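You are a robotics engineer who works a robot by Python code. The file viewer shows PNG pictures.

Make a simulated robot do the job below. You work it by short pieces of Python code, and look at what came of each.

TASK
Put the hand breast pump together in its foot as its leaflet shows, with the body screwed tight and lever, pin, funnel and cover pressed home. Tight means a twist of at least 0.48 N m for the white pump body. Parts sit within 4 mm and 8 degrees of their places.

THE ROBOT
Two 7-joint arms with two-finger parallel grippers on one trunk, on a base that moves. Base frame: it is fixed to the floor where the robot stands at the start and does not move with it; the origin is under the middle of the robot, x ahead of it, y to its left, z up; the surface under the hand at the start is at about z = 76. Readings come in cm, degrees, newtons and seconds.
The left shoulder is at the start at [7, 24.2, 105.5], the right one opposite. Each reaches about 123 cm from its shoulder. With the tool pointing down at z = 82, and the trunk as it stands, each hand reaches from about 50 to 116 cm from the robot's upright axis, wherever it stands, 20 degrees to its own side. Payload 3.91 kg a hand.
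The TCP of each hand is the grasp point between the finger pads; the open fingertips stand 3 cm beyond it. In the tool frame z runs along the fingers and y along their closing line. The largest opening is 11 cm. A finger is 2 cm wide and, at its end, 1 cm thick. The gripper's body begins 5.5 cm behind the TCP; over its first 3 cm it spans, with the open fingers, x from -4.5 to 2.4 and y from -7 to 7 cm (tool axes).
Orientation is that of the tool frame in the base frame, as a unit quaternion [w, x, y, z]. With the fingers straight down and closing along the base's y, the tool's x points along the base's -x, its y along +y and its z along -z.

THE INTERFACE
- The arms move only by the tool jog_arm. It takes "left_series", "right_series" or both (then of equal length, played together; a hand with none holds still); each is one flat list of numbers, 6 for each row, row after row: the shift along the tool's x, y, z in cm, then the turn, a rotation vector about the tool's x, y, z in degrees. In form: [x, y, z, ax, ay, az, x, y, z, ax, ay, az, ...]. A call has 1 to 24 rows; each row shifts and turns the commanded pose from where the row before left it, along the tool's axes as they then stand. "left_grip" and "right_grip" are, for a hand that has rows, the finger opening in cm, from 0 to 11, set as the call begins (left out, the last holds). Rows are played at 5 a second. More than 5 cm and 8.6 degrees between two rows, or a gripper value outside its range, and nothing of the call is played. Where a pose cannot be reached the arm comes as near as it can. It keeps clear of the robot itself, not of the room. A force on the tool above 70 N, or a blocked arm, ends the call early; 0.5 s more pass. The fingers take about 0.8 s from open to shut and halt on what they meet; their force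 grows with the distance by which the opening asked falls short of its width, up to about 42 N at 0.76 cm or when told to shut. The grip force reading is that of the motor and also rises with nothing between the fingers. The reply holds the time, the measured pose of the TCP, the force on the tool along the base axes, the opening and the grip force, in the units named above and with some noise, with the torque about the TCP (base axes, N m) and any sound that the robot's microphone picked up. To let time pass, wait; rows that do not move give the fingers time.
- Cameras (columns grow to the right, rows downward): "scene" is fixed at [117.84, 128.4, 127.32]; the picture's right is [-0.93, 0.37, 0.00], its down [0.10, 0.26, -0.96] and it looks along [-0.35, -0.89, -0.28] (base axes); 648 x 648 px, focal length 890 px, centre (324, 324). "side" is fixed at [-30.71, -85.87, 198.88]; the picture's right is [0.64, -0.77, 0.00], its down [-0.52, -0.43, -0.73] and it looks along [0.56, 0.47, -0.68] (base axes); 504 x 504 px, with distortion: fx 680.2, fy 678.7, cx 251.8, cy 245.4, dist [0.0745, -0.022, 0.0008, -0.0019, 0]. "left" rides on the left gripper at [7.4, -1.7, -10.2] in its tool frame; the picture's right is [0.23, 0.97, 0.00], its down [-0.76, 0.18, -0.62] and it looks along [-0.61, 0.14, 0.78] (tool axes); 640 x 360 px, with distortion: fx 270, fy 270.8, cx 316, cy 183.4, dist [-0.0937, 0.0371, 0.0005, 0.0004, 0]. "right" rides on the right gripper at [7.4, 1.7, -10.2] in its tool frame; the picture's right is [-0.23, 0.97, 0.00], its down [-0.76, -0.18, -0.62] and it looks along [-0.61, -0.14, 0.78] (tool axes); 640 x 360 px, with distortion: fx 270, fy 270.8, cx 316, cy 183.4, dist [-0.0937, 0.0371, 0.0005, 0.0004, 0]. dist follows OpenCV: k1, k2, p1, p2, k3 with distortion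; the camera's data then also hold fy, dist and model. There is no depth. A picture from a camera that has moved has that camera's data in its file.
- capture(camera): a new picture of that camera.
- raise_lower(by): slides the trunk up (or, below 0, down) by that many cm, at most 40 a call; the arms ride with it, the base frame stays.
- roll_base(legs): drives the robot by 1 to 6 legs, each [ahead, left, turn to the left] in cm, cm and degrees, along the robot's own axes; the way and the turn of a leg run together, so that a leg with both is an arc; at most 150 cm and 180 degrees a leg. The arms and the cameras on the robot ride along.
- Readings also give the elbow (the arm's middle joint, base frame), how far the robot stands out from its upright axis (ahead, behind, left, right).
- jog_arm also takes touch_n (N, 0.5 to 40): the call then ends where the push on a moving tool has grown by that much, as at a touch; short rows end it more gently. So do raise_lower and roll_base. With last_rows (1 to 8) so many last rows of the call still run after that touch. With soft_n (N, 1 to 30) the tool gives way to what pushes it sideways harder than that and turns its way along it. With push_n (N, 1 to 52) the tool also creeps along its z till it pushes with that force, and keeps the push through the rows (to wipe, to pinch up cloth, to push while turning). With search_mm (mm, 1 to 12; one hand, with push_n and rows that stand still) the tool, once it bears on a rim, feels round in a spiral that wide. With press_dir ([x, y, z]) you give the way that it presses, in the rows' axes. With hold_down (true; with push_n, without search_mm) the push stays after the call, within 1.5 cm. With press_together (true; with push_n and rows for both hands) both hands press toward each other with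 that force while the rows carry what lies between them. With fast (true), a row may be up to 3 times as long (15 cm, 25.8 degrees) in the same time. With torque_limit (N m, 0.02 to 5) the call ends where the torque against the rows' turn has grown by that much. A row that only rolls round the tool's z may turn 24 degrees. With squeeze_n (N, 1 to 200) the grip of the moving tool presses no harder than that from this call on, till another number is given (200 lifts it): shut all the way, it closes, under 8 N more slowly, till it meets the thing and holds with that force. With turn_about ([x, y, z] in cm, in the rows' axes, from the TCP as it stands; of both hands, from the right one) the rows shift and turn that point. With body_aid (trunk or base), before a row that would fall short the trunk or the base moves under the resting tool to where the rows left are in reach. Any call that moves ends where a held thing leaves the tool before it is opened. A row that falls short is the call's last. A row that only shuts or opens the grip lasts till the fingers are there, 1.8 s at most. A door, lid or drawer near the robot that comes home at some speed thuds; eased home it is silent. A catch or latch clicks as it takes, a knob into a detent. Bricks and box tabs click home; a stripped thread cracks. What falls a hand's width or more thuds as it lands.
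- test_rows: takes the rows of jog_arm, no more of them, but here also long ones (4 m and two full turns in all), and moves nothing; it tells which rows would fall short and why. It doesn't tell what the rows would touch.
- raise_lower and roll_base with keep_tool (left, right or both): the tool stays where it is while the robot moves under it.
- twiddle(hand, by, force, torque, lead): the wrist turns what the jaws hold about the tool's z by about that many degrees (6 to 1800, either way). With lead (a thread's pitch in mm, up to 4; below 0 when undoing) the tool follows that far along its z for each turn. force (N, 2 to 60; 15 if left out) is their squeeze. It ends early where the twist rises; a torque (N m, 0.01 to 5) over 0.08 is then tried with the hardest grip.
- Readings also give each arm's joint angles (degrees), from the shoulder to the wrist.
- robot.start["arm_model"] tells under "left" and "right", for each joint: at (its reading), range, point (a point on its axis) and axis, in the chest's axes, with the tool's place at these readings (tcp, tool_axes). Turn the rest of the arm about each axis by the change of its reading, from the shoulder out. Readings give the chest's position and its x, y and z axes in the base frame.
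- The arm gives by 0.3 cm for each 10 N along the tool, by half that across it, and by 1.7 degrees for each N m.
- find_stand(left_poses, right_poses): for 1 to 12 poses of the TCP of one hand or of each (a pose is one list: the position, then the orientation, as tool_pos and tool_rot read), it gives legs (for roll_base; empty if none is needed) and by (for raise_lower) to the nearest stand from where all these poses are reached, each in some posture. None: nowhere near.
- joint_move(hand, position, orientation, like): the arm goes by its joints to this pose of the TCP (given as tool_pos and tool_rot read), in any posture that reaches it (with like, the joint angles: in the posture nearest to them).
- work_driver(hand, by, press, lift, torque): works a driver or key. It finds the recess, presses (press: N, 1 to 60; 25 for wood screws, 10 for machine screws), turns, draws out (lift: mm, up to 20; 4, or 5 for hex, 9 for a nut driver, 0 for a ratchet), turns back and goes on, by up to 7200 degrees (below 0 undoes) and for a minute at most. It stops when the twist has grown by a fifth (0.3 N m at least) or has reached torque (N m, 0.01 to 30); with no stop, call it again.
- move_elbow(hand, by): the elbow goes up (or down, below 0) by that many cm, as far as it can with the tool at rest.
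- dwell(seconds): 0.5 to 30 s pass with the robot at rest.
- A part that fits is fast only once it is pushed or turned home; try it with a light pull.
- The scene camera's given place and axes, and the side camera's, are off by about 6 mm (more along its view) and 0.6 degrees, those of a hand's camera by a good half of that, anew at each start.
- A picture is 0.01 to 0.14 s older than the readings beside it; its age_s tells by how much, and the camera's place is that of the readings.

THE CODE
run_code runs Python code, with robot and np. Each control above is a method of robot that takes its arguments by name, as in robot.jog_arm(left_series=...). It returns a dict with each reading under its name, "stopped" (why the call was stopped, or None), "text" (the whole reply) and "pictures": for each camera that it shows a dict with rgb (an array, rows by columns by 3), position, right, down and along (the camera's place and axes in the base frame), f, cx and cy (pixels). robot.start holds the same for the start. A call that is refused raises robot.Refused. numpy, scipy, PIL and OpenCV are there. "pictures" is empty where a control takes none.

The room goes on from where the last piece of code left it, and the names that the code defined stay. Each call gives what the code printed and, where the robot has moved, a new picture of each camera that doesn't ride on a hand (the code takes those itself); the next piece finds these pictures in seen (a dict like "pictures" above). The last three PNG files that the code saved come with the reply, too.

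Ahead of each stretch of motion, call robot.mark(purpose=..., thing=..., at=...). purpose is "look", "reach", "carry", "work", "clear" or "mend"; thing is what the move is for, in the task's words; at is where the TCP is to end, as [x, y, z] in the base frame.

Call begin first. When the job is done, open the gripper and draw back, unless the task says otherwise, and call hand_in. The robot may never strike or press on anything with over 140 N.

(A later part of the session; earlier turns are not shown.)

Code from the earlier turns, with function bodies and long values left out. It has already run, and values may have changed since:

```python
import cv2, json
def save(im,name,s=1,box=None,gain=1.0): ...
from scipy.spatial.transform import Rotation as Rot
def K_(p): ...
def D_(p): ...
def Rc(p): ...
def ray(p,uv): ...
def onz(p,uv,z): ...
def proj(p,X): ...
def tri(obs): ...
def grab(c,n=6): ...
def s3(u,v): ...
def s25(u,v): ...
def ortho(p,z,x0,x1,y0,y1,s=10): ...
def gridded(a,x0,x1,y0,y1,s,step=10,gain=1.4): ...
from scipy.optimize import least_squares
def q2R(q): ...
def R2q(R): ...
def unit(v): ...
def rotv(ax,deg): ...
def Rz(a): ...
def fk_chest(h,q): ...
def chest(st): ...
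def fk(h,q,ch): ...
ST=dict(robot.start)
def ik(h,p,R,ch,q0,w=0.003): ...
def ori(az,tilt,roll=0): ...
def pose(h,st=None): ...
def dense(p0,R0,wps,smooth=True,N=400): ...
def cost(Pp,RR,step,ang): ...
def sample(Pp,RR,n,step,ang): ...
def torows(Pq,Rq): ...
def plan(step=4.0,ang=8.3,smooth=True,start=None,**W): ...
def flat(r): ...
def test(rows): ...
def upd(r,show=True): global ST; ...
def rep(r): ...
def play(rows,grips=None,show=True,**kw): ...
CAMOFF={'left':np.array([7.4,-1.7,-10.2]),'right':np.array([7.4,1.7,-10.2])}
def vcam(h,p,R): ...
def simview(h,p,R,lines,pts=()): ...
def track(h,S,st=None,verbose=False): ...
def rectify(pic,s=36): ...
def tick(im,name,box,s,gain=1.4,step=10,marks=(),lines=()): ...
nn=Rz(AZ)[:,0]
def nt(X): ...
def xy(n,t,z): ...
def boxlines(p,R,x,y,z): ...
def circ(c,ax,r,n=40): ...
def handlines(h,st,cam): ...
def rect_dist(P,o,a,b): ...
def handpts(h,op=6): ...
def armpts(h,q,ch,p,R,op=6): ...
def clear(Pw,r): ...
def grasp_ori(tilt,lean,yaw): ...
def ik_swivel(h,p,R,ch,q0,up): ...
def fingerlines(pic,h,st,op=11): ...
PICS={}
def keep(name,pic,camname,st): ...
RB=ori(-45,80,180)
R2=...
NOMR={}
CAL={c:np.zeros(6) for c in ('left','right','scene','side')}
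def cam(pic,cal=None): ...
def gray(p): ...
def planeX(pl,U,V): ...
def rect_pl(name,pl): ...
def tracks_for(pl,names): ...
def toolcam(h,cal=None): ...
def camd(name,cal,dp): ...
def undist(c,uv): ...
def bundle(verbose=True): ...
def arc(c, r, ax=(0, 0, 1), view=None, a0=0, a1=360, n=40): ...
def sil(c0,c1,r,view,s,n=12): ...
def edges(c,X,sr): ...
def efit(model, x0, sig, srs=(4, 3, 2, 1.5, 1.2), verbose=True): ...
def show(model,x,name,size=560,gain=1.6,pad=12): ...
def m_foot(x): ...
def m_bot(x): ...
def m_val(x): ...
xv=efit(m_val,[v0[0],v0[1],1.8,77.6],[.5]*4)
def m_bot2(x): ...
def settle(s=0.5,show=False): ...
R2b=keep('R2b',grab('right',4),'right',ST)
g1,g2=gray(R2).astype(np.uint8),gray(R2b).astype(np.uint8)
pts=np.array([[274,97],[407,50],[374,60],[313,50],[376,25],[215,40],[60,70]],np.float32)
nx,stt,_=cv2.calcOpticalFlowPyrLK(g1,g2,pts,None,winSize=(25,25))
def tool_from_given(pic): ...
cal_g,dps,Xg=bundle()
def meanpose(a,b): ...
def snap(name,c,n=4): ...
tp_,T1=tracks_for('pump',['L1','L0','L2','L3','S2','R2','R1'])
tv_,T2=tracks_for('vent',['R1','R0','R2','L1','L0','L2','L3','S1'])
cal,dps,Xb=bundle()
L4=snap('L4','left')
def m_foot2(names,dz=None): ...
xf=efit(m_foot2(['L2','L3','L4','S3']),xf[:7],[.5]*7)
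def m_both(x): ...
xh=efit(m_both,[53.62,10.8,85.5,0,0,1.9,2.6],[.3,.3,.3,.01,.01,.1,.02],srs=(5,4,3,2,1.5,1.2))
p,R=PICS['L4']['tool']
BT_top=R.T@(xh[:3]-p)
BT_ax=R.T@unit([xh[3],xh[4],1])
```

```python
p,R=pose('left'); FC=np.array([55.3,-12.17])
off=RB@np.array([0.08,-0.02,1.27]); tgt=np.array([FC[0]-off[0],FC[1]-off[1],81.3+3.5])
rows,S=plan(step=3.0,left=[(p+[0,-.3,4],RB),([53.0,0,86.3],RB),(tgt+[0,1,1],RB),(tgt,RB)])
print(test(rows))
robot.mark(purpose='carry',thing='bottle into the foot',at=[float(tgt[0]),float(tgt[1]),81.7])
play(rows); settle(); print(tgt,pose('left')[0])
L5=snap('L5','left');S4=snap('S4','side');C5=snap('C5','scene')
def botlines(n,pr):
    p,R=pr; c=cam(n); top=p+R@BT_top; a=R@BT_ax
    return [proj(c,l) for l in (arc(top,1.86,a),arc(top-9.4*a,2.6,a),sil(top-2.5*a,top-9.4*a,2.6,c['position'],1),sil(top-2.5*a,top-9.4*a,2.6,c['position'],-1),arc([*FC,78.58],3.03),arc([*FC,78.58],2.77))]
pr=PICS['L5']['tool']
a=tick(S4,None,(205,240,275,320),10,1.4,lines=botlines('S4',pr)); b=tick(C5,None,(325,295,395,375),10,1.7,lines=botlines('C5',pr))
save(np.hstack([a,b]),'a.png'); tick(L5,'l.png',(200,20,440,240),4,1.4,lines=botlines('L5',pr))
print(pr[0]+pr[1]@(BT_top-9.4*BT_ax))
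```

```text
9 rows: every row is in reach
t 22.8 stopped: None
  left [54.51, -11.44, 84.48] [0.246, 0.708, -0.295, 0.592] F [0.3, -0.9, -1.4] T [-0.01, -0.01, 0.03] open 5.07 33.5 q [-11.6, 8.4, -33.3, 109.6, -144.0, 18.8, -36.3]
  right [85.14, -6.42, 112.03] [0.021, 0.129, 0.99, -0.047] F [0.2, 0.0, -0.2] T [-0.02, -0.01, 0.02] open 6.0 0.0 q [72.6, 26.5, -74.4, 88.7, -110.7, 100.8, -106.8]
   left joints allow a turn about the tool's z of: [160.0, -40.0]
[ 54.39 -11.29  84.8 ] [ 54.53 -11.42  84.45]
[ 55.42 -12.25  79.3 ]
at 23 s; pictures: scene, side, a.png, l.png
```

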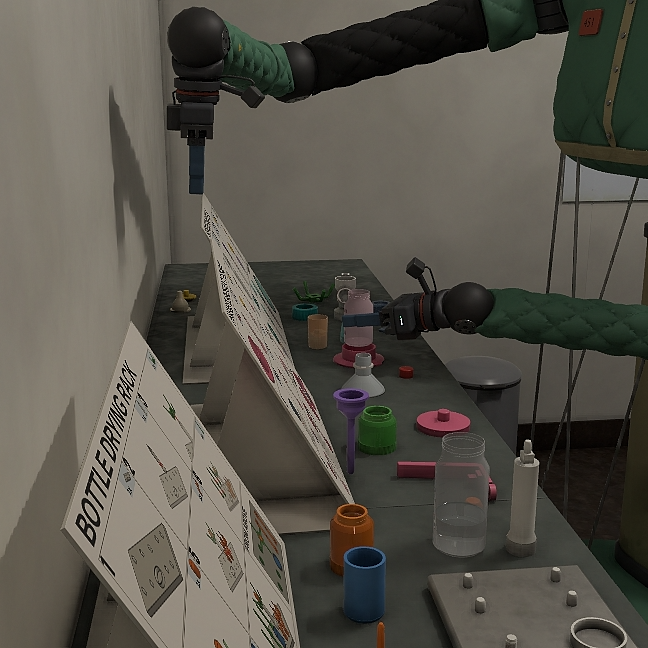

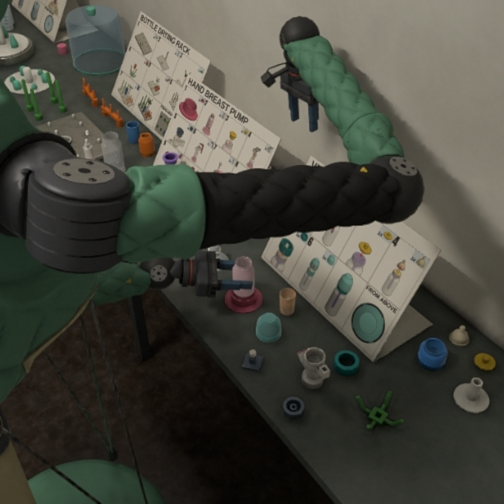

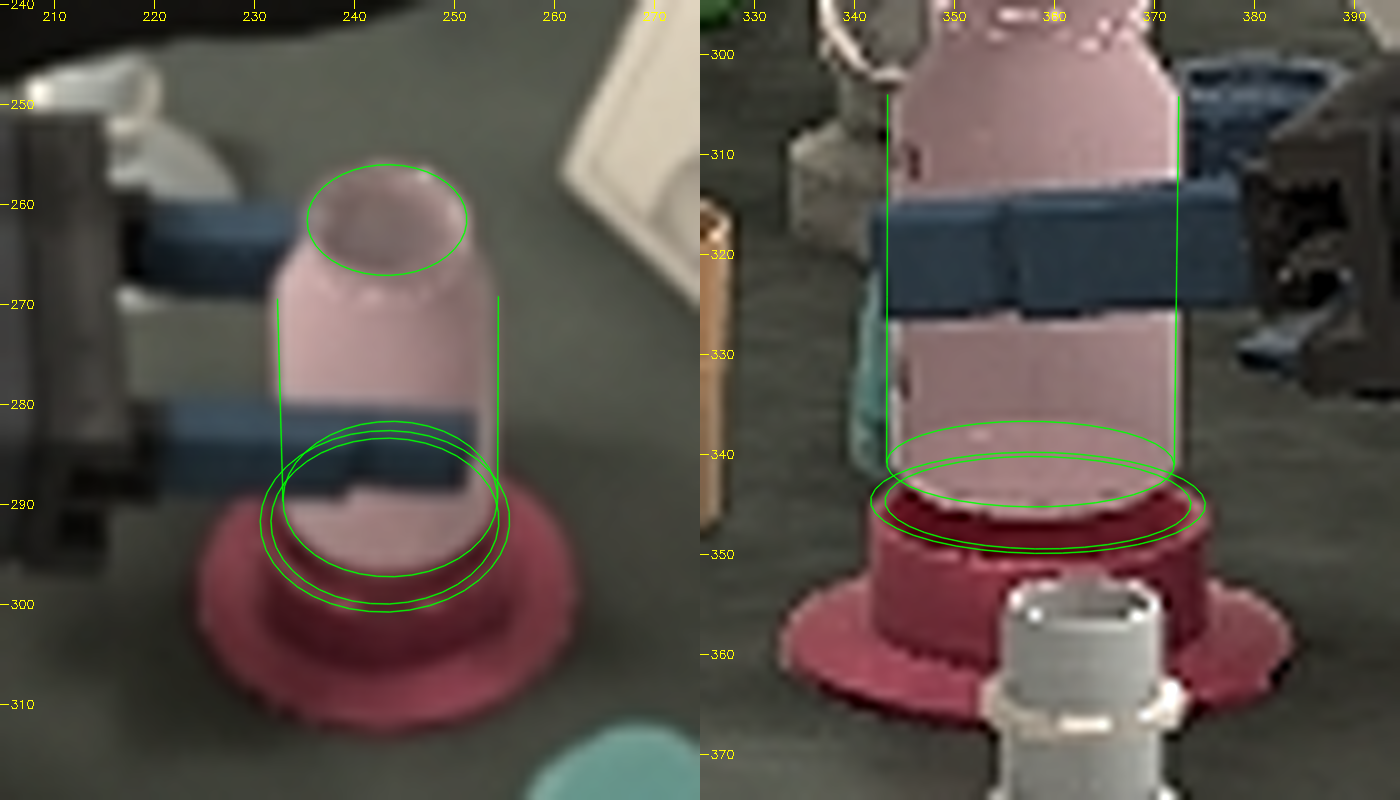

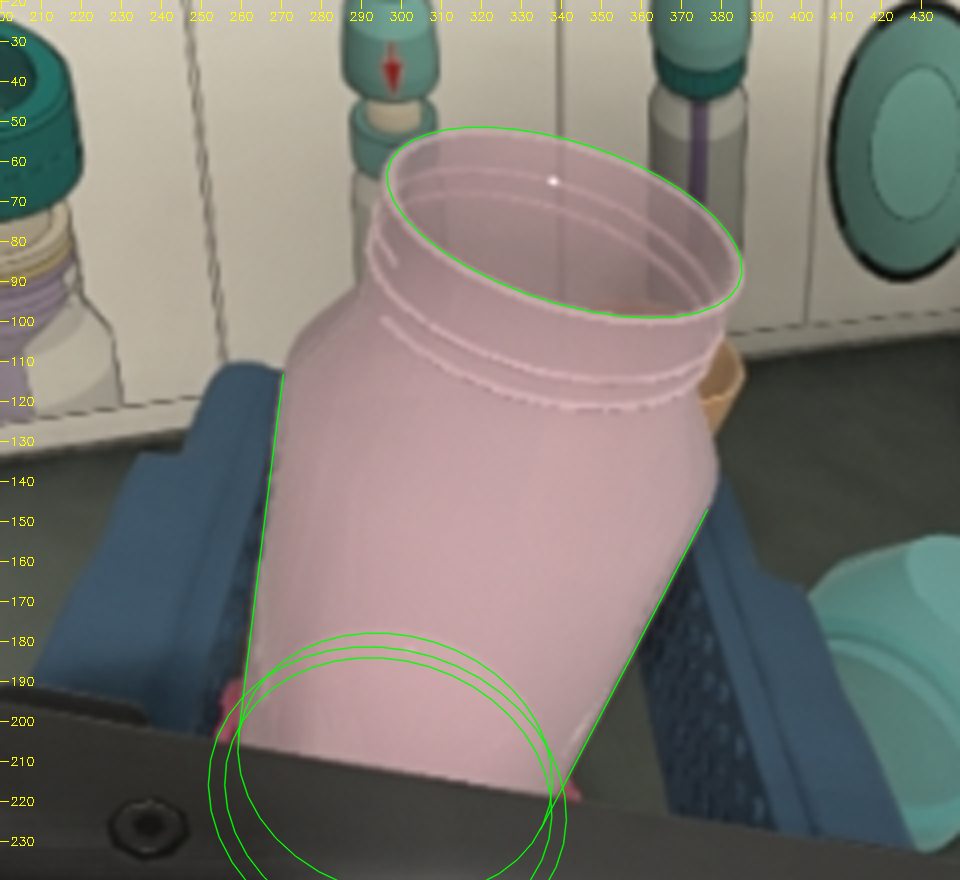

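```python
R2c=snap('R2c','right'); nx,stt,_=cv2.calcOpticalFlowPyrLK(gray(R2b).astype(np.uint8),gray(R2c).astype(np.uint8),pts,None,winSize=(25,25)); print((nx-pts).tolist()); print(R2c['given']['position'],R2b['given']['position'])
def line(h,d,n,R=None):
    R=pose(h)[1] if R is None else R
    return flat([np.r_[R.T@np.array(d,float)/n,0,0,0]]*n)
robot.mark(purpose='carry',thing='bottle into the foot',at=[54.5,-11.4,81.6])
r=upd(robot.jog_arm(left_series=line('left',[-0.03,0,-3.4],10),touch_n=4))
settle(0.6,True)
L6=snap('L6','left');S5=snap('S5','side');C6=snap('C6','scene');pr=L6['tool']
a=tick(S5,None,(205,240,275,320),10,1.4,lines=botlines('S5',pr)); b=tick(C6,None,(325,295,395,375),10,1.7,lines=botlines('C6',pr))
save(np.hstack([a,b]),'a.png'); print(pr[0]+pr[1]@BT_top)
```

```text
[[2.159271240234375, -0.795013427734375], [2.77825927734375, -1.1296119689941406], [0.94268798828125, -0.3393096923828125], [0.8431396484375, -0.3383598327636719], [1.0084228515625, -0.35003662109375], [1.45849609375, -0.8363876342773438], [0.5247802734375, -0.5585479736328125]]
[ 78.04  -1.79 121.62] [ 78.    -1.58 121.66]
t 25.8 stopped: stopped in row 10 (left hand): the force on the tool changed by as much as was asked; the commanded pose now lies on the row's line, as far along as the tool got
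  left [54.41, -11.32, 81.87] [0.247, 0.708, -0.295, 0.592] F [-0.5, -1.0, 0.6] T [-0.06, -0.01, -0.01] open 5.07 32.8 q [-10.6, 9.9, -34.9, 106.6, -141.7, 15.1, -37.3]
  right [85.17, -6.41, 111.99] [0.021, 0.129, 0.99, -0.047] F [0.1, -0.6, -0.8] T [0.01, 0.0, 0.02] open 6.0 0.1 q [72.6, 26.5, -74.4, 88.7, -110.7, 100.8, -106.8]
   left joints allow a turn about the tool's z of: [160.0, -50.0] | stopped in row 10 (left hand): the force on the tool changed by as much as was asked; the commanded pose now lies on the row's line, as far along as the tool got
t 26.4 stopped: None
  left [54.41, -11.28, 81.87] [0.247, 0.708, -0.295, 0.592] F [0.2, -0.7, 1.5] T [-0.01, 0.01, 0.0] open 5.07 33.2 q [-10.6, 9.9, -34.9, 106.6, -141.7, 15.1, -37.3]
  right [85.14, -6.4, 112.03] [0.021, 0.129, 0.99, -0.047] F [1.3, 0.4, 0.5] T [0.01, -0.01, -0.02] open 6.0 0.0 q [72.6, 26.5, -74.4, 88.7, -110.7, 100.8, -106.8]
[ 55.3  -12.16  86.03]
at 26 s; pictures: scene, side, a.png
```

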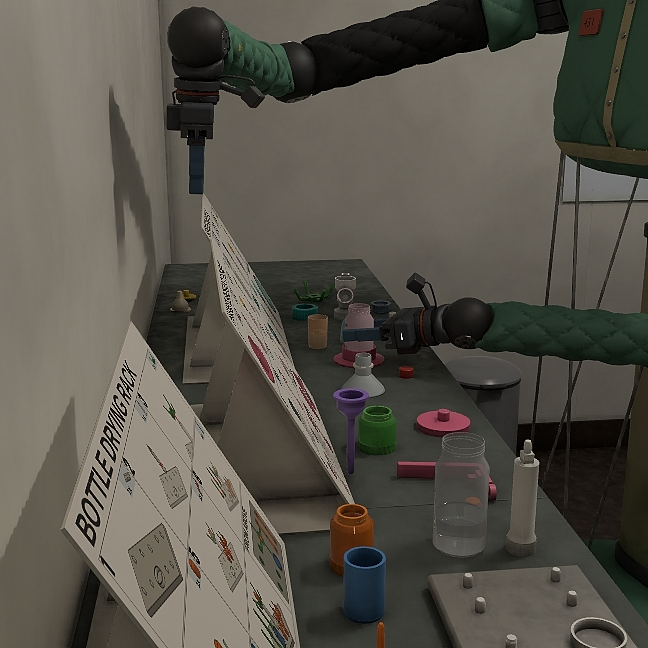

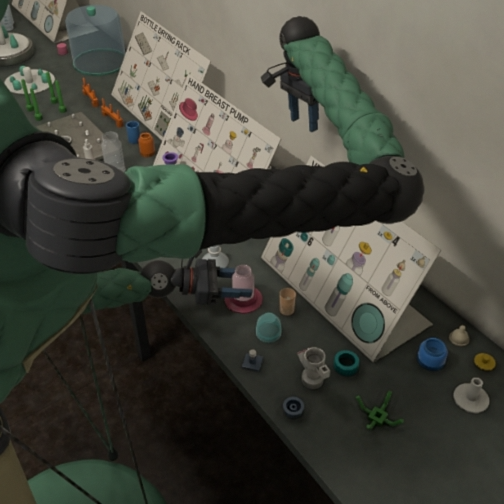

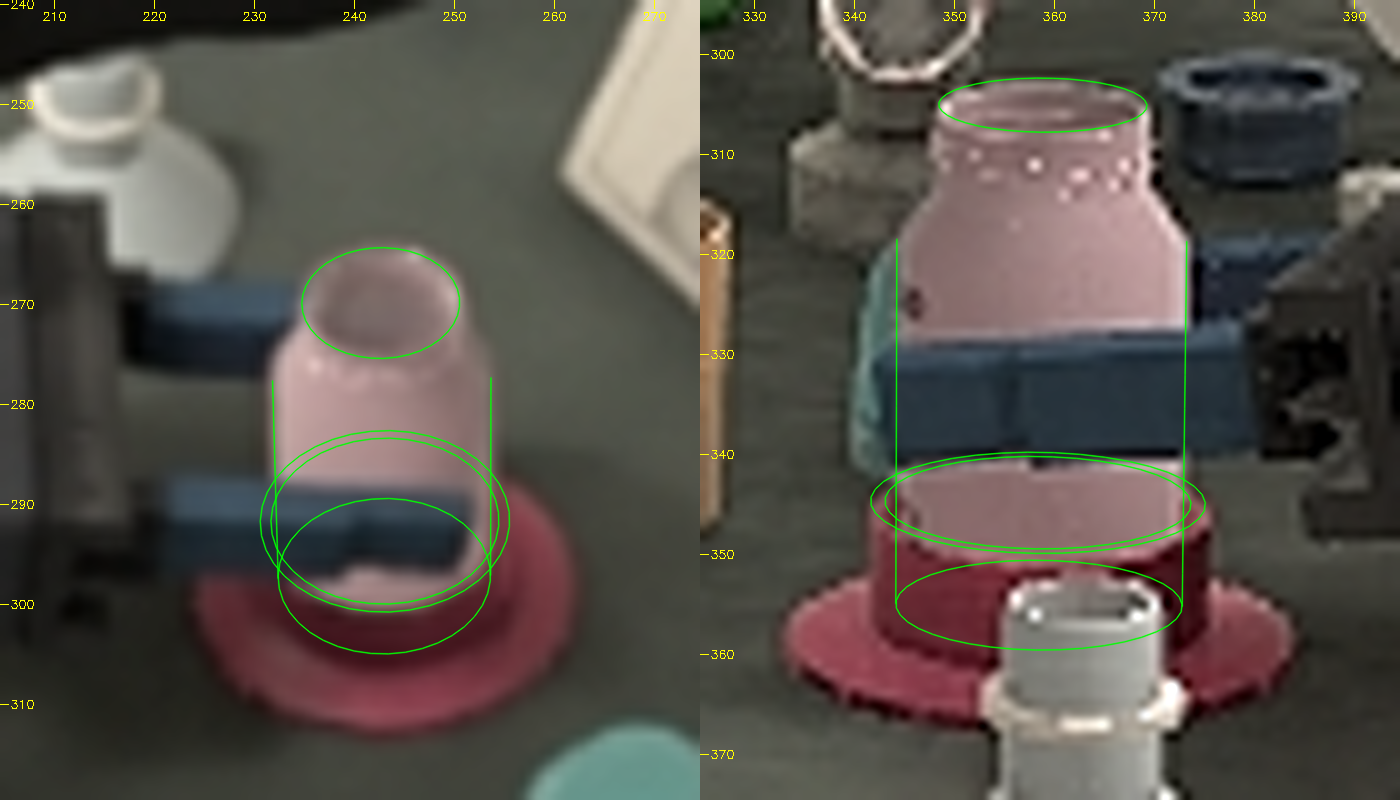

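```python
for k,pic in PICS.items():
    if 'tool' in pic:
        if 'tool_read' not in pic: pic['tool_read']=pic['tool']
        print(k,tool_from_given(pic)[0]-pic['tool_read'][0],np.degrees(Rot.from_matrix(tool_from_given(pic)[1]@pic['tool_read'][1].T).as_rotvec()))
vTL=tri([(cam('R1'),(593.8,155.7)),(cam('S2'),(310.6,155.3)),(cam('L1'),(511.3,26.7)),(cam('R2'),(274.3,97.3))]);print(nt(vTL[0]),vTL[1])
pTR=tri([(cam('S2'),(280.4,138.3)),(cam('L1'),(448.7,7)),(cam('R2'),(407,50))]);print(nt(pTR[0]),pTR[1])
c=cam('R2')
for uv in [(300,94.5),(400,79),(500,62),(600,45)]: print('wall',nt(onz(c,uv,76)))
print('plates',nt(onz(c,(313.3,50),76.6)),nt(onz(c,(376,25.3),76.6)))
print('pump top far',nt(onz(c,(610,2),pTR[0][2])),'vent top far',nt(onz(c,(2,159),vTL[0][2])))
xv=efit(m_val,xv,[.5]*4); print(nt([xv[0],xv[1],xv[3]]))
tick(R2,'r.png',(250,0,450,130),7,1.8)
```

```text
L0 [-0.09  0.14 -0.32] [ 0.05 -0.04  0.06]
R0 [-0.02  0.09  0.09] [-0.1  -0.03  0.04]
L1 [-0.04  0.14 -0.08] [ 0.04 -0.06  0.03]
R1 [-0.19 -0.04  0.01] [-0.07  0.04 -0.06]
L2 [-0.11  0.15 -0.26] [ 0.01 -0.01  0.02]
R2 [-0.02  0.11  0.08] [ 0.16 -0.05  0.03]
L3 [-0.03  0.09 -0.22] [-0.04 -0.   -0.14]
R2b [-0.24 -0.08  0.04] [-0.06  0.18  0.04]
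L3b [-0.03  0.09 -0.23] [-0.03 -0.01 -0.13]
L4 [-0.02  0.1  -0.12] [-0.   -0.06 -0.1 ]
L5 [ 0.04  0.12 -0.08] [-0.02 -0.07 -0.14]
R2c [-0.11  0.09 -0.01] [ 0.01  0.08 -0.02]
L6 [-0.03  0.04 -0.27] [ 0.06 -0.09 -0.07]
[ 83.68  11.62 102.38] [0.05, 0.07, 0.03, 0.07]
[ 82.19  21.74 102.39] [0.07, 0.04, 0.06]
wall [94.81  7.34 76.  ]
wall [95.38 24.91 76.  ]
wall [95.41 40.89 76.  ]
wall [95.7  54.74 76.  ]
plates [87.67 11.61 76.6 ] [86.11 21.71 76.6 ]
pump top far [ 81.91  33.25 102.39] vent top far [ 84.01 -20.45 102.38]
fit [93.25, -3.14, 1.85, 77.45] med px 0.11
[90.95 20.83 77.45]
at 26 s; pictures: r.png
```

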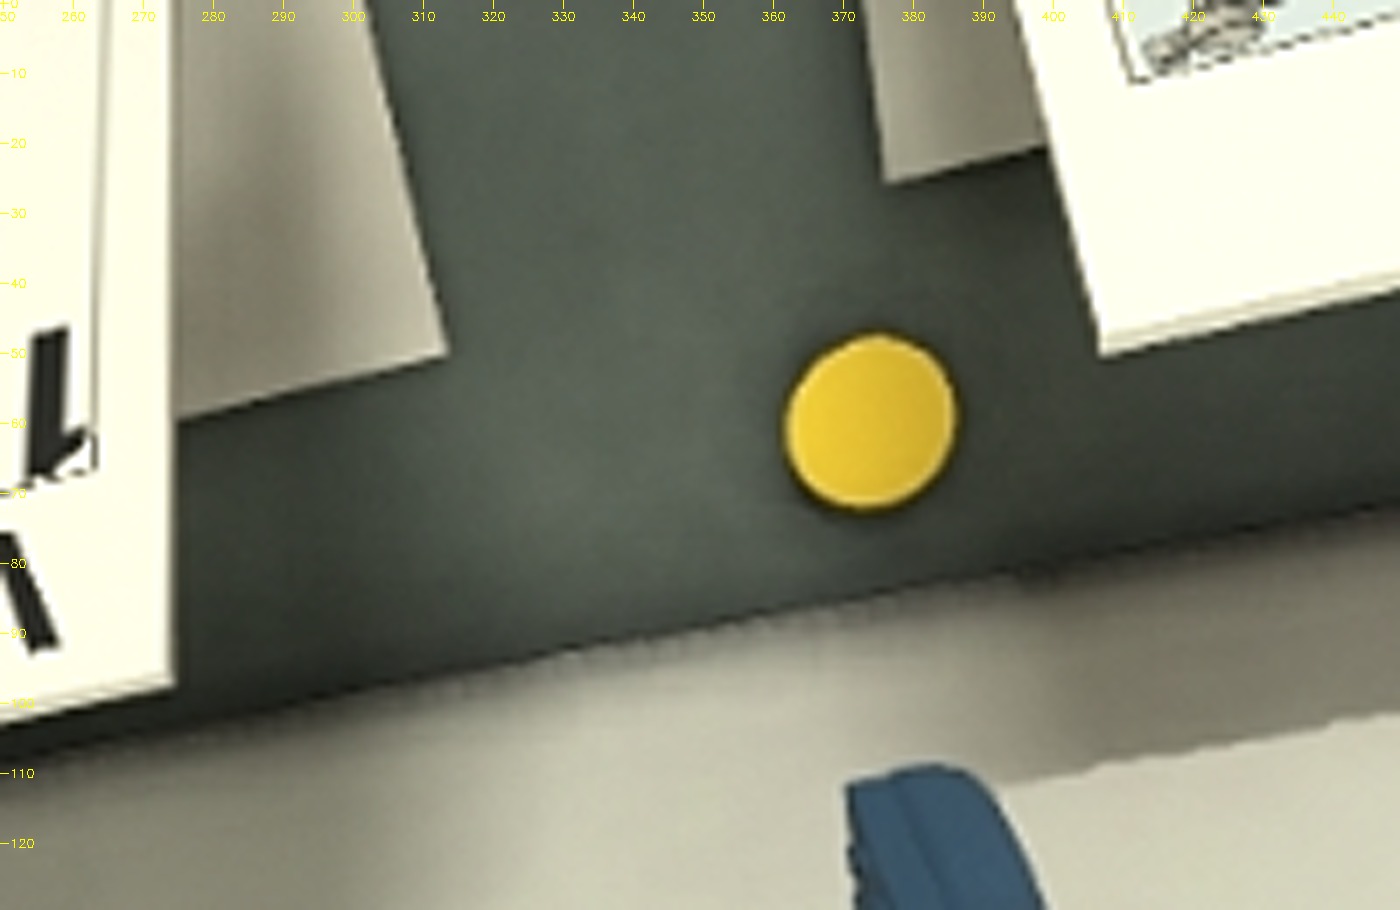

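```python
RECTS={'pump':(xy(82.2,21.74,102.4),xy(-15.1,-.35,-25.8),xy(-1,42,0)),'vent':(xy(83.7,11.62,102.4),xy(-15.0,0,-25.8),xy(.2,-42,0)),
 'psup':(xy(84.8,30,76.8),xy(-4,0,22),xy(0,3,0)),'vsup':(xy(86.3,3,76.8),xy(-4,0,22),xy(0,-3,0))}
def clear(Pw,r):
    out={k:round(float((rect_dist(Pw,*v)-r).min()),1) for k,v in RECTS.items()}
    out['wall']=round(float((95.3-Pw@nn-r).min()),1); return out
h='right'; ch=chest(ST); q=np.array([85,1,-145,54,-63,43,-119.])
VAL=xy(90.95,20.83,77.3)
for tilt,lean,dn in [(6,-2,0),(6,-4,0),(4,-2,-.4),(4,-4,-.4),(5,0,-.4),(5,-2,-.4),(5,-3,-.4)]:
    R=grasp_ori(tilt,lean,0); p=VAL-2.6*R[:,2]+dn*nn
    q,e=ik_swivel(h,p,R,ch,q,190); print((tilt,lean,dn),np.round(q),clear(*armpts(h,q,ch,p,R)),nt(p))
R=grasp_ori(5,-3,0)
for z in (105,100,96,93,90,88,86,84,82,80):
    o=[]
    for t in (14,15,16,17,18,19,20,21):
        p=xy(90,t,z); q,e=ik_swivel(h,p,R,ch,q,190); c=clear(*armpts(h,q,ch,p,R)); o.append((c['pump'],c['vent']))
    print(z,o,c['wall'])
```

```text
(6, -2, 0) [  85.    1. -145.   53.  -62.   43. -120.] {'pump': 1.2, 'vent': 1.2, 'psup': 4.7, 'vsup': 9.8, 'wall': 0.7} [90.68 20.92 79.88]
(6, -4, 0) [  84.    0. -145.   52.  -63.   46. -119.] {'pump': 0.8, 'vent': 1.5, 'psup': 4.3, 'vsup': 10.2, 'wall': 0.7} [90.68 21.01 79.88]
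(4, -2, -0.4) [  84.    1. -145.   52.  -59.   45. -122.] {'pump': 1.5, 'vent': 1.2, 'psup': 4.7, 'vsup': 9.8, 'wall': 0.8} [90.37 20.92 79.89]
(4, -4, -0.4) [  84.    0. -145.   51.  -60.   47. -122.] {'pump': 1.0, 'vent': 1.5, 'psup': 4.2, 'vsup': 10.2, 'wall': 0.8} [90.37 21.01 79.89]
(5, 0, -0.4) [  85.    2. -145.   54.  -60.   42. -121.] {'pump': 1.7, 'vent': 0.7, 'psup': 4.9, 'vsup': 9.4, 'wall': 1.0} [90.32 20.83 79.89]
(5, -2, -0.4) [  85.    1. -145.   53.  -61.   44. -121.] {'pump': 1.2, 'vent': 1.2, 'psup': 4.7, 'vsup': 9.8, 'wall': 1.0} [90.32 20.92 79.89]
(5, -3, -0.4) [  84.    1. -145.   52.  -62.   45. -120.] {'pump': 1.0, 'vent': 1.4, 'psup': 4.5, 'vsup': 10.0, 'wall': 1.0} [90.32 20.97 79.89]
105 [(8.0, 5.6), (7.6, 5.6), (7.3, 5.6), (7.2, 5.7), (7.1, 6.0), (7.1, 6.4), (7.1, 7.0), (7.1, 7.6)] 1.3
100 [(5.6, 4.5), (5.4, 4.5), (5.4, 4.5), (5.5, 4.6), (5.5, 4.6), (5.5, 4.8), (5.5, 5.2), (5.6, 5.7)] 1.3
96 [(4.5, 3.3), (3.8, 3.3), (3.1, 3.3), (2.5, 3.3), (2.2, 3.4), (2.0, 3.6), (1.9, 4.1), (1.9, 4.7)] 1.3
93 [(3.3, 3.0), (2.4, 3.0), (1.5, 3.0), (0.6, 3.0), (-0.1, 3.1), (-0.5, 3.4), (-0.6, 4.0), (-0.6, 4.7)] 1.3
90 [(3.1, 2.7), (2.1, 3.2), (1.1, 3.5), (0.1, 3.5), (-0.9, 3.5), (-1.9, 3.8), (-2.1, 4.3), (-2.1, 5.0)] 1.3
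88 [(3.1, 2.6), (2.1, 3.2), (1.2, 3.9), (0.2, 4.5), (-0.7, 4.5), (-1.3, 4.8), (-1.3, 5.2), (-1.3, 5.7)] 1.3
86 [(3.4, 1.8), (2.4, 2.4), (1.5, 2.9), (0.7, 3.4), (0.1, 3.9), (-0.3, 4.4), (-0.3, 5.0), (-0.3, 5.6)] 1.3
84 [(3.8, 0.8), (2.9, 1.1), (2.1, 1.4), (1.5, 1.9), (1.0, 2.5), (0.7, 3.0), (0.7, 3.6), (0.8, 4.2)] 1.3
82 [(4.3, -0.5), (3.5, -0.3), (2.9, 0.1), (2.3, 0.5), (1.9, 1.0), (1.7, 1.6), (1.6, 2.1), (1.2, 2.7)] 1.3
80 [(4.9, -1.6), (4.3, -1.6), (3.7, -1.3), (3.2, -0.9), (2.8, -0.4), (2.1, 0.1), (1.3, 0.8), (0.7, 1.5)] 1.3
at 26 s; pictures: none, as the robot has not moved
```

```python
robot.mark(purpose='reach',thing='yellow valve (elbow up, clear of the leaflets)',at=[85.2,-6.4,112])
r=upd(robot.move_elbow(hand='right',by=30)); print(ST['right_elbow'],ST['chest position'])
RV=grasp_ori(5,-2.5,0)
nodes=[(89.6,15.4,105),(89.7,15.4,89),(89.9,16.7,85.5),(90.1,18.3,83.4),(90.2,19.8,82),(90.35,20.9,80.9),(90.35,20.95,79.9)]
rows,S=plan(step=2.0,right=[(xy(*a),RV) for a in nodes]); print(test(rows))
for (q,e,el),p,R in zip(track('right',S),*S['right']): print(nt(p),np.round(q),clear(*armpts('right',q,chest(ST),p,R)))
```

```text
t 29.0 stopped: None
  left [54.4, -11.3, 81.76] [0.247, 0.708, -0.295, 0.592] F [-0.6, 1.0, 0.8] T [0.04, -0.06, -0.02] open 5.07 32.9 q [-10.7, 9.8, -34.8, 106.5, -141.2, 15.1, -37.9]
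  right [85.23, -6.13, 112.06] [0.021, 0.129, 0.99, -0.047] F [-0.7, -1.2, 0.4] T [-0.01, -0.01, 0.0] open 6.0 0.1 q [109.8, 18.7, -130.0, 88.7, -72.7, 62.7, -105.7]
[56.84, -38.84, 156.3] [1.05, 0.01, 140.58]
18 rows: every row is in reach
[ 83.96  15.89 112.06] [ 109.   18. -130.   87.  -72.   63. -107.] {'pump': 6.7, 'vent': 7.0, 'psup': 14.5, 'vsup': 13.7, 'wall': 7.1}
[ 85.2   15.78 110.51] [ 107.   18. -130.   85.  -73.   62. -108.] {'pump': 5.7, 'vent': 5.4, 'psup': 13.9, 'vsup': 12.6, 'wall': 5.9}
[ 86.44  15.67 108.96] [ 106.   18. -130.   83.  -73.   61. -109.] {'pump': 5.3, 'vent': 4.2, 'psup': 13.5, 'vsup': 11.7, 'wall': 4.8}
[ 87.68  15.57 107.4 ] [ 104.   18. -130.   81.  -74.   60. -110.] {'pump': 5.5, 'vent': 3.9, 'psup': 13.4, 'vsup': 11.2, 'wall': 3.6}
[ 88.91  15.46 105.85] [ 103.   18. -131.   79.  -74.   59. -111.] {'pump': 6.4, 'vent': 4.5, 'psup': 13.5, 'vsup': 11.0, 'wall': 2.4}
[ 89.59  15.4  104.01] [ 101.   17. -131.   78.  -75.   58. -112.] {'pump': 6.8, 'vent': 5.2, 'psup': 13.6, 'vsup': 10.8, 'wall': 1.7}
[ 89.62  15.4  102.02] [ 100.   17. -131.   77.  -75.   57. -112.] {'pump': 6.4, 'vent': 4.9, 'psup': 12.9, 'vsup': 10.5, 'wall': 1.7}
[ 89.63  15.4  100.04] [  99.   16. -131.   76.  -76.   56. -112.] {'pump': 5.2, 'vent': 4.3, 'psup': 11.7, 'vsup': 10.2, 'wall': 1.7}
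[89.64 15.4  98.05] [  97.   16. -132.   75.  -76.   55. -112.] {'pump': 4.5, 'vent': 3.1, 'psup': 10.8, 'vsup': 9.0, 'wall': 1.7}
[89.66 15.4  96.06] [  96.   15. -132.   74.  -77.   54. -112.] {'pump': 3.7, 'vent': 3.0, 'psup': 10.2, 'vsup': 8.1, 'wall': 1.6}
[89.67 15.4  94.07] [  94.   15. -132.   72.  -77.   53. -112.] {'pump': 2.6, 'vent': 2.7, 'psup': 9.9, 'vsup': 7.7, 'wall': 1.6}
[89.68 15.4  92.08] [  93.   14. -133.   71.  -78.   52. -112.] {'pump': 2.0, 'vent': 2.5, 'psup': 9.7, 'vsup': 7.5, 'wall': 1.6}
[89.69 15.41 90.09] [  91.   14. -133.   70.  -78.   51. -112.] {'pump': 1.8, 'vent': 3.2, 'psup': 9.5, 'vsup': 7.3, 'wall': 1.6}
[89.75 15.73 88.14] [  90.   13. -133.   68.  -78.   51. -113.] {'pump': 1.5, 'vent': 3.4, 'psup': 9.1, 'vsup': 7.4, 'wall': 1.6}
[89.86 16.43 86.28] [  88.   12. -133.   65.  -78.   50. -113.] {'pump': 1.1, 'vent': 2.8, 'psup': 8.3, 'vsup': 8.0, 'wall': 1.4}
[89.99 17.42 84.56] [  86.   10. -133.   62.  -78.   50. -114.] {'pump': 1.0, 'vent': 1.9, 'psup': 7.4, 'vsup': 8.8, 'wall': 1.3}
[90.12 18.7  83.05] [  84.    9. -132.   59.  -77.   50. -115.] {'pump': 1.3, 'vent': 1.3, 'psup': 6.4, 'vsup': 9.2, 'wall': 1.2}
[90.25 20.12 81.66] [  82.    7. -132.   56.  -77.   51. -116.] {'pump': 1.9, 'vent': 0.9, 'psup': 5.3, 'vsup': 9.0, 'wall': 1.1}
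[90.35 20.95 79.9 ] [  80.    5. -132.   52.  -76.   51. -118.] {'pump': 1.4, 'vent': -0.0, 'psup': 4.6, 'vsup': 8.2, 'wall': 1.0}
at 29 s; pictures: scene, side
```

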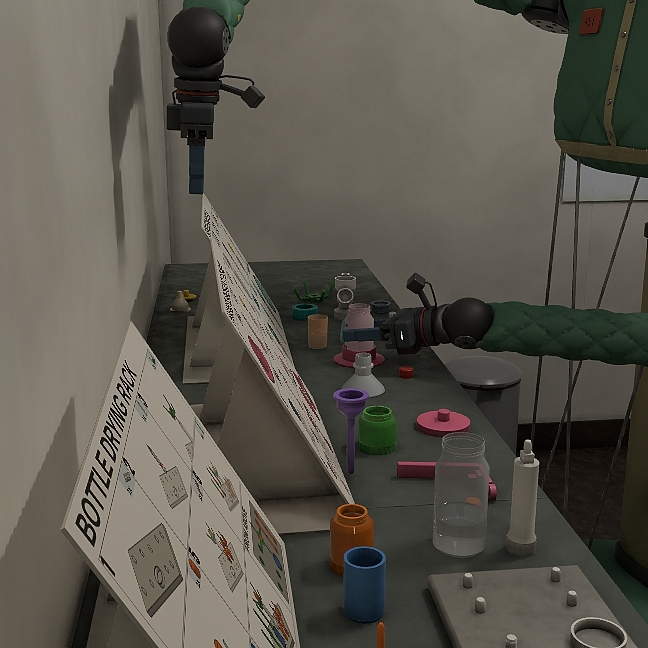

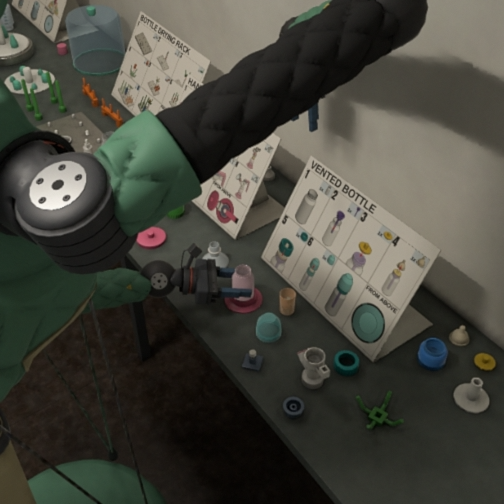

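```python
r=upd(robot.move_elbow(hand='right',by=6)); print(ST['right_elbow'])
rows,S=plan(step=2.5,right=[(xy(89.3,15.3,107),RV),(xy(89.6,15.3,102),RV),(xy(89.7,15.3,89),RV)]); tx=test(rows); print(tx)
cl=[min(clear(*armpts('right',q,chest(ST),p,R)).values()) for (q,e,el),p,R in zip(track('right',S),*S['right'])]; print(cl)
if 'every row' in tx and min(cl)>1:
    robot.mark(purpose='reach',thing='yellow valve',at=[float(x) for x in xy(89.7,15.3,89)])
    play(rows,touch_n=6); print(nt(pose('right')[0]),ST['right_elbow'])
    print(clear(*armpts('right',ST['right_joint angles'],chest(ST),*pose('right'))))
    R3=snap('R3','right');C7=snap('C7','scene');S6=snap('S6','side')
    save(R3,'r.png',2.5,(0,0,640,260),1.5); tick(C7,'c.png',(130,100,330,380),4,1.8)
```

```text
t 29.9 stopped: None
  left [54.4, -11.25, 81.76] [0.247, 0.707, -0.295, 0.593] F [0.0, -1.0, -0.3] T [-0.02, 0.03, 0.0] open 5.07 33.2 q [-10.7, 9.8, -34.8, 106.6, -141.2, 15.1, -37.9]
  right [85.09, -6.21, 112.17] [0.021, 0.129, 0.99, -0.048] F [-0.2, 0.1, -0.1] T [-0.01, 0.02, 0.03] open 6.0 0.0 q [117.7, 10.6, -144.3, 88.7, -58.0, 51.9, -111.6]
[55.82, -32.27, 162.55]
11 rows: every row is in reach
[6.8, 5.5, 4.0, 2.6, 1.9, 1.8, 1.7, 1.7, 1.7, 1.6, 1.6, 1.6]
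t 41.2 stopped: None
  left [54.41, -11.32, 81.76] [0.247, 0.707, -0.295, 0.593] F [0.0, -0.9, 1.1] T [-0.03, 0.0, 0.01] open 5.07 33.1 q [-10.7, 9.7, -34.8, 106.7, -141.2, 15.2, -38.0]
  right [90.57, -8.15, 89.16] [0.039, 0.126, 0.991, -0.026] F [1.3, -0.3, 0.5] T [-0.03, -0.02, -0.02] open 6.0 0.0 q [87.4, 17.3, -124.2, 71.1, -86.9, 56.4, -110.2]
   right joints allow a turn about the tool's z of: [280.0, -60.0]
[89.64 15.3  89.16] [59.47, -37.54, 136.39]
{'pump': 1.9, 'vent': 3.0, 'psup': 9.5, 'vsup': 7.1, 'wall': 1.6}
at 41 s; pictures: scene, side, r.png, c.png
```

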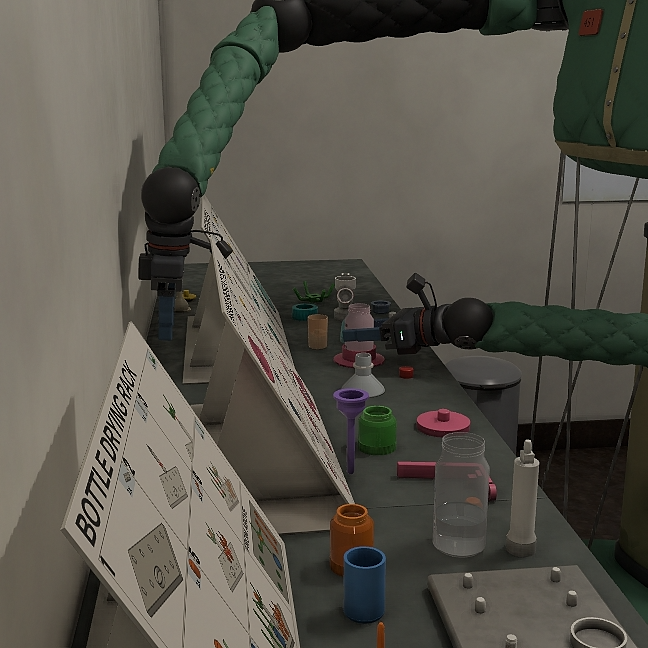

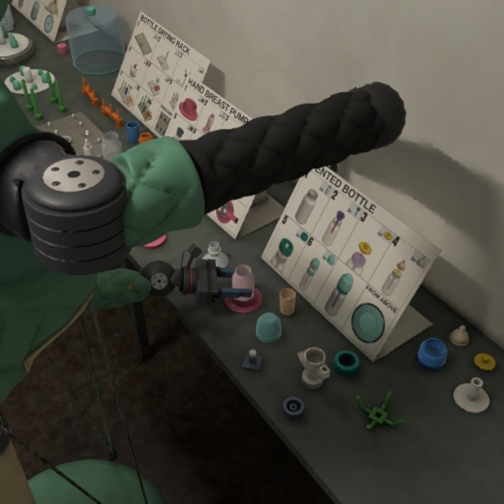

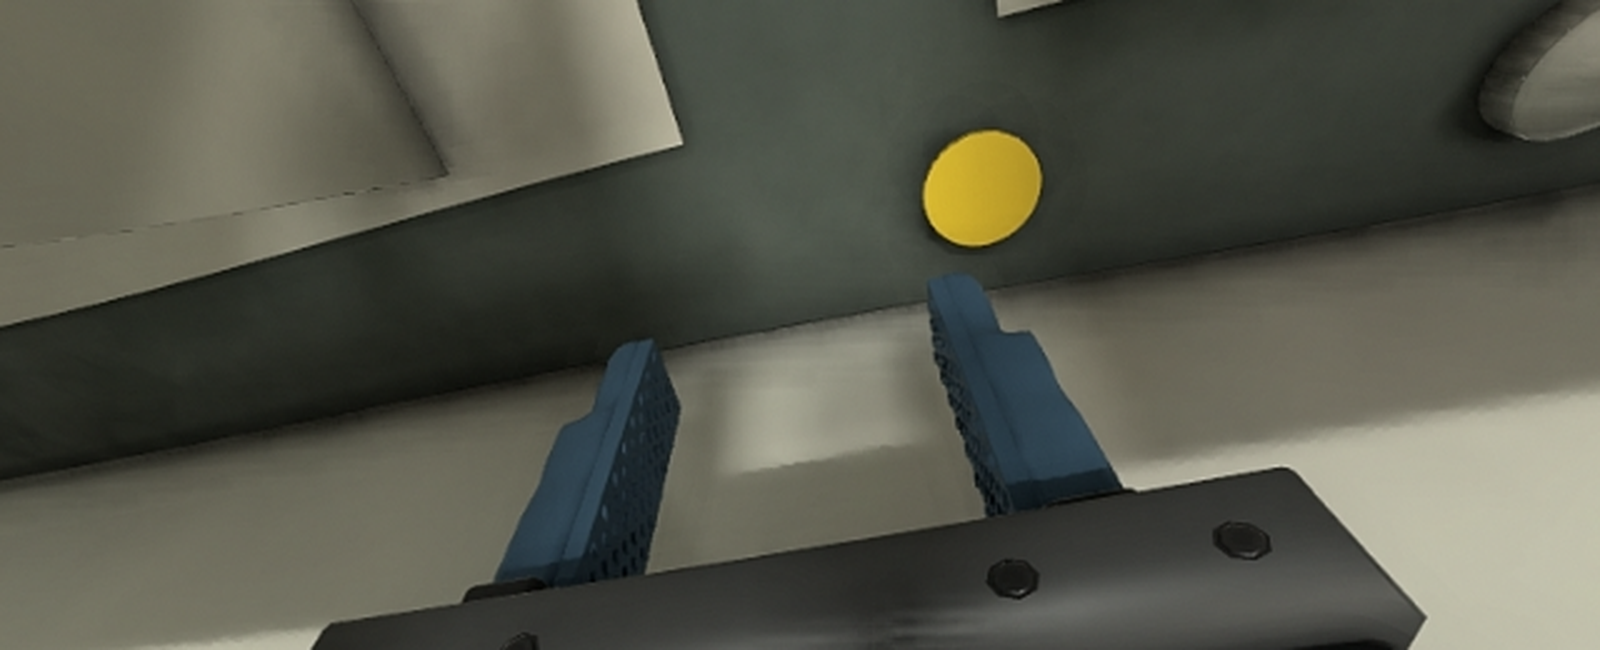

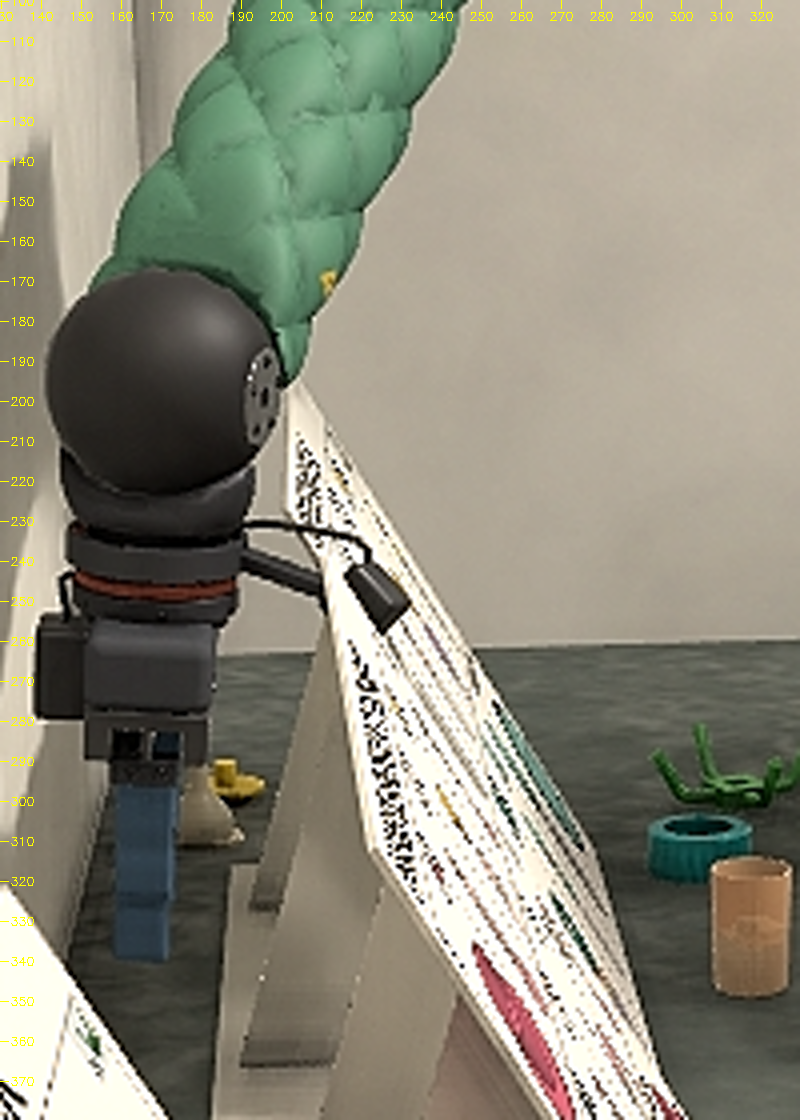

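```python
def m_val(names):
    def m(x):
        cx,cy,r,zt,th=x; out=[]
        for n in names:
            c=cam(n); out+=[(c,arc([cx,cy,zt],r,view=c['position'],a0=90,a1=270)),(c,arc([cx,cy,zt-th],r,view=c['position'],a0=-70,a1=70))]
        d=cam('L0'); return out+[(d,arc([cx,cy,zt],r,view=d['position'],a0=10,a1=160))]
    return m
xv=efit(m_val(['R2','R2c','R3']),list(xv[:4])+[0.02],[.5]*4+[.05]); print(nt([xv[0],xv[1],xv[3]])); show(m_val(['R2','R3']),xv,'a.png')
print('plates',nt(tri([(cam('R2'),(313.3,50)),(cam('R3'),s25(683,144))])[0]),nt(tri([(cam('R2'),(376,25.3)),(cam('R3'),s25(998,17))])[0]))
print(nt(tool_from_given(R3)[0]),nt(R3['tool_read'][0]))
def ik_q3(h,p,R,ch,q0,q3):
    def f(q):
        pp,RR,pts=fk(h,q,ch); return np.r_[pp-p,np.degrees(Rot.from_matrix(RR@R.T).as_rotvec())*0.5,0.5*(q[2]-q3)]
    return least_squares(f,q0).x
q=np.array(ST['right_joint angles'])
for a in [(89.9,16.7,85.5),(90,17.8,84.5),(90.1,19,83.7),(90.2,20.2,82.7),(90.3,20.9,82),(90.35,20.95,81),(90.35,20.95,80)]:
    o=[]
    for q3 in (-118,-125,-135,-140,-145):
        qq=ik_q3('right',xy(*a),RV,chest(ST),q,q3); c=clear(*armpts('right',qq,chest(ST),xy(*a),RV)); o.append((c['pump'],c['vent']))
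    print(a,o)
```

```text
fit [93.11, -3.06, 1.87, 77.8, -0.09] med px 0.23
[90.79 20.87 77.8 ]
plates [88.07 11.42 75.22] [85.99 21.66 77.39]
[89.53 15.3  89.23] [89.64 15.3  89.16]
(89.9, 16.7, 85.5) [(1.1, 1.6), (1.1, 1.9), (1.1, 2.4), (1.1, 2.6), (1.1, 2.8)]
(90, 17.8, 84.5) [(0.8, 1.1), (0.8, 1.5), (0.8, 2.2), (0.8, 2.4), (0.8, 2.6)]
(90.1, 19, 83.7) [(1.0, 0.9), (1.0, 1.4), (1.0, 2.1), (1.0, 2.4), (1.0, 2.7)]
(90.2, 20.2, 82.7) [(1.6, 0.5), (1.6, 1.1), (1.6, 1.9), (1.6, 2.3), (1.6, 2.7)]
(90.3, 20.9, 82) [(1.7, 0.4), (1.7, 1.0), (1.6, 1.8), (1.6, 2.2), (1.5, 2.6)]
(90.35, 20.95, 81) [(1.6, -0.4), (1.5, 0.2), (1.4, 1.2), (1.3, 1.6), (1.2, 2.0)]
(90.35, 20.95, 80) [(1.6, -1.3), (1.5, -0.6), (1.3, 0.4), (1.2, 0.9), (1.1, 1.4)]
at 41 s; pictures: a.png
```

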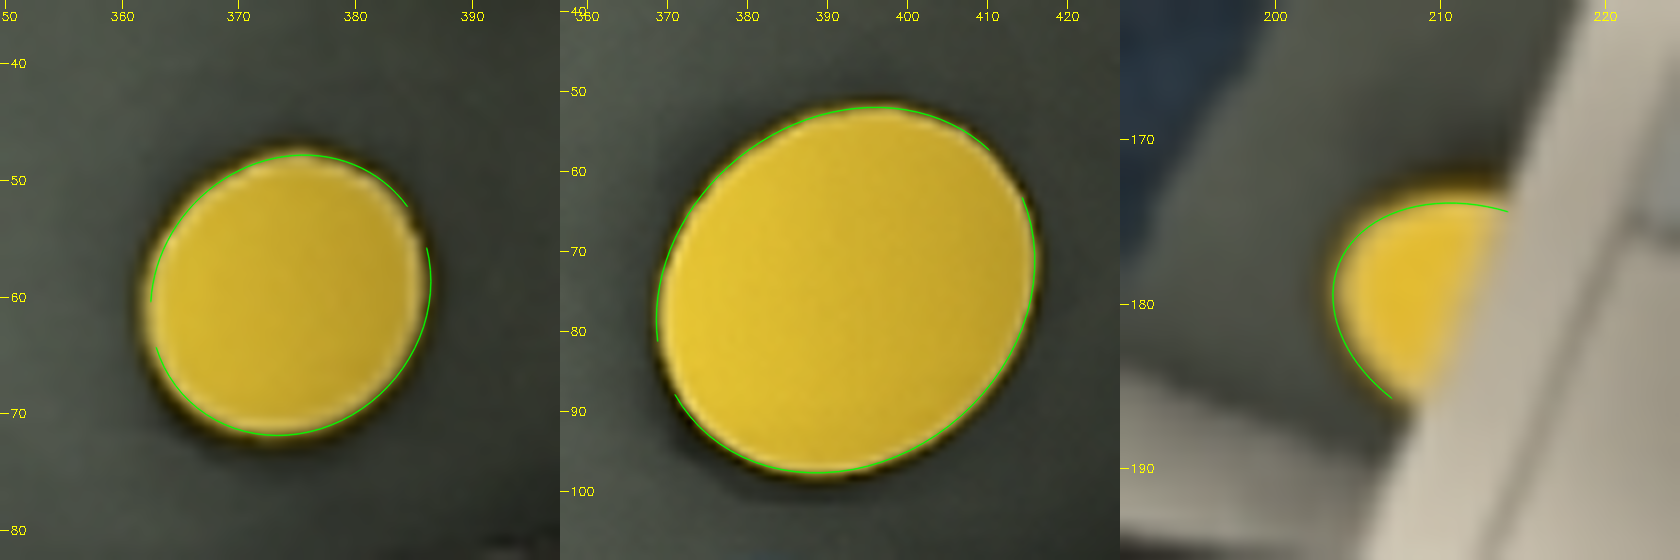

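```python
rows,S=plan(step=1.2,smooth=False,right=[(xy(89.9,16.3,85.6),RV),(xy(90.0,17.5,84.3),RV),(xy(90.15,19.1,83.6),RV)]); tx=test(rows); print(tx)
robot.mark(purpose='reach',thing='yellow valve',at=[float(x) for x in xy(90.15,19.1,83.6)])
play(rows,touch_n=5); print(nt(pose('right')[0]),clear(*armpts('right',ST['right_joint angles'],chest(ST),*pose('right'))))
if not ST['stopped']:
    r=upd(robot.move_elbow(hand='right',by=10)); print(nt(pose('right')[0]),clear(*armpts('right',ST['right_joint angles'],chest(ST),*pose('right'))))
R4=snap('R4','right');C8=snap('C8','scene')
save(R4,'r.png',2.5,(0,0,640,260),1.5); tick(C8,'c.png',(130,120,330,400),4,1.8)
```

```text
7 rows: every row is in reach
t 44.5 stopped: None
  left [54.41, -11.28, 81.76] [0.247, 0.708, -0.294, 0.593] F [0.1, -0.6, 0.5] T [0.05, 0.0, 0.04] open 5.07 33.2 q [-10.7, 9.9, -34.9, 106.4, -141.0, 14.9, -38.0]
  right [91.92, -4.58, 83.47] [0.042, 0.131, 0.99, -0.028] F [-0.2, 0.4, 0.4] T [0.0, -0.01, -0.02] open 6.0 0.0 q [82.0, 11.5, -124.1, 61.4, -86.4, 54.9, -111.9]
   right joints allow a turn about the tool's z of: [290.0, -50.0]
[90.03 19.1  83.47] {'pump': 1.0, 'vent': 1.2, 'psup': 6.1, 'vsup': 8.8, 'wall': 1.3}
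t 45.8 stopped: None
  left [54.37, -11.32, 81.86] [0.247, 0.708, -0.294, 0.593] F [0.7, -1.0, -0.1] T [0.04, 0.03, -0.02] open 5.07 32.7 q [-10.8, 9.7, -34.7, 106.7, -141.0, 15.3, -38.3]
  right [91.98, -4.65, 83.64] [0.042, 0.131, 0.99, -0.027] F [0.9, -1.0, 0.8] T [0.02, 0.06, -0.01] open 6.0 0.1 q [89.9, 4.3, -143.9, 61.6, -65.8, 43.9, -115.4]
   right hand out of reach, approached as far as the arm can: row 1
[90.11 19.05 83.64] {'pump': 1.0, 'vent': 2.6, 'psup': 6.2, 'vsup': 10.3, 'wall': 1.2}
at 46 s; pictures: scene, side, r.png, c.png
```

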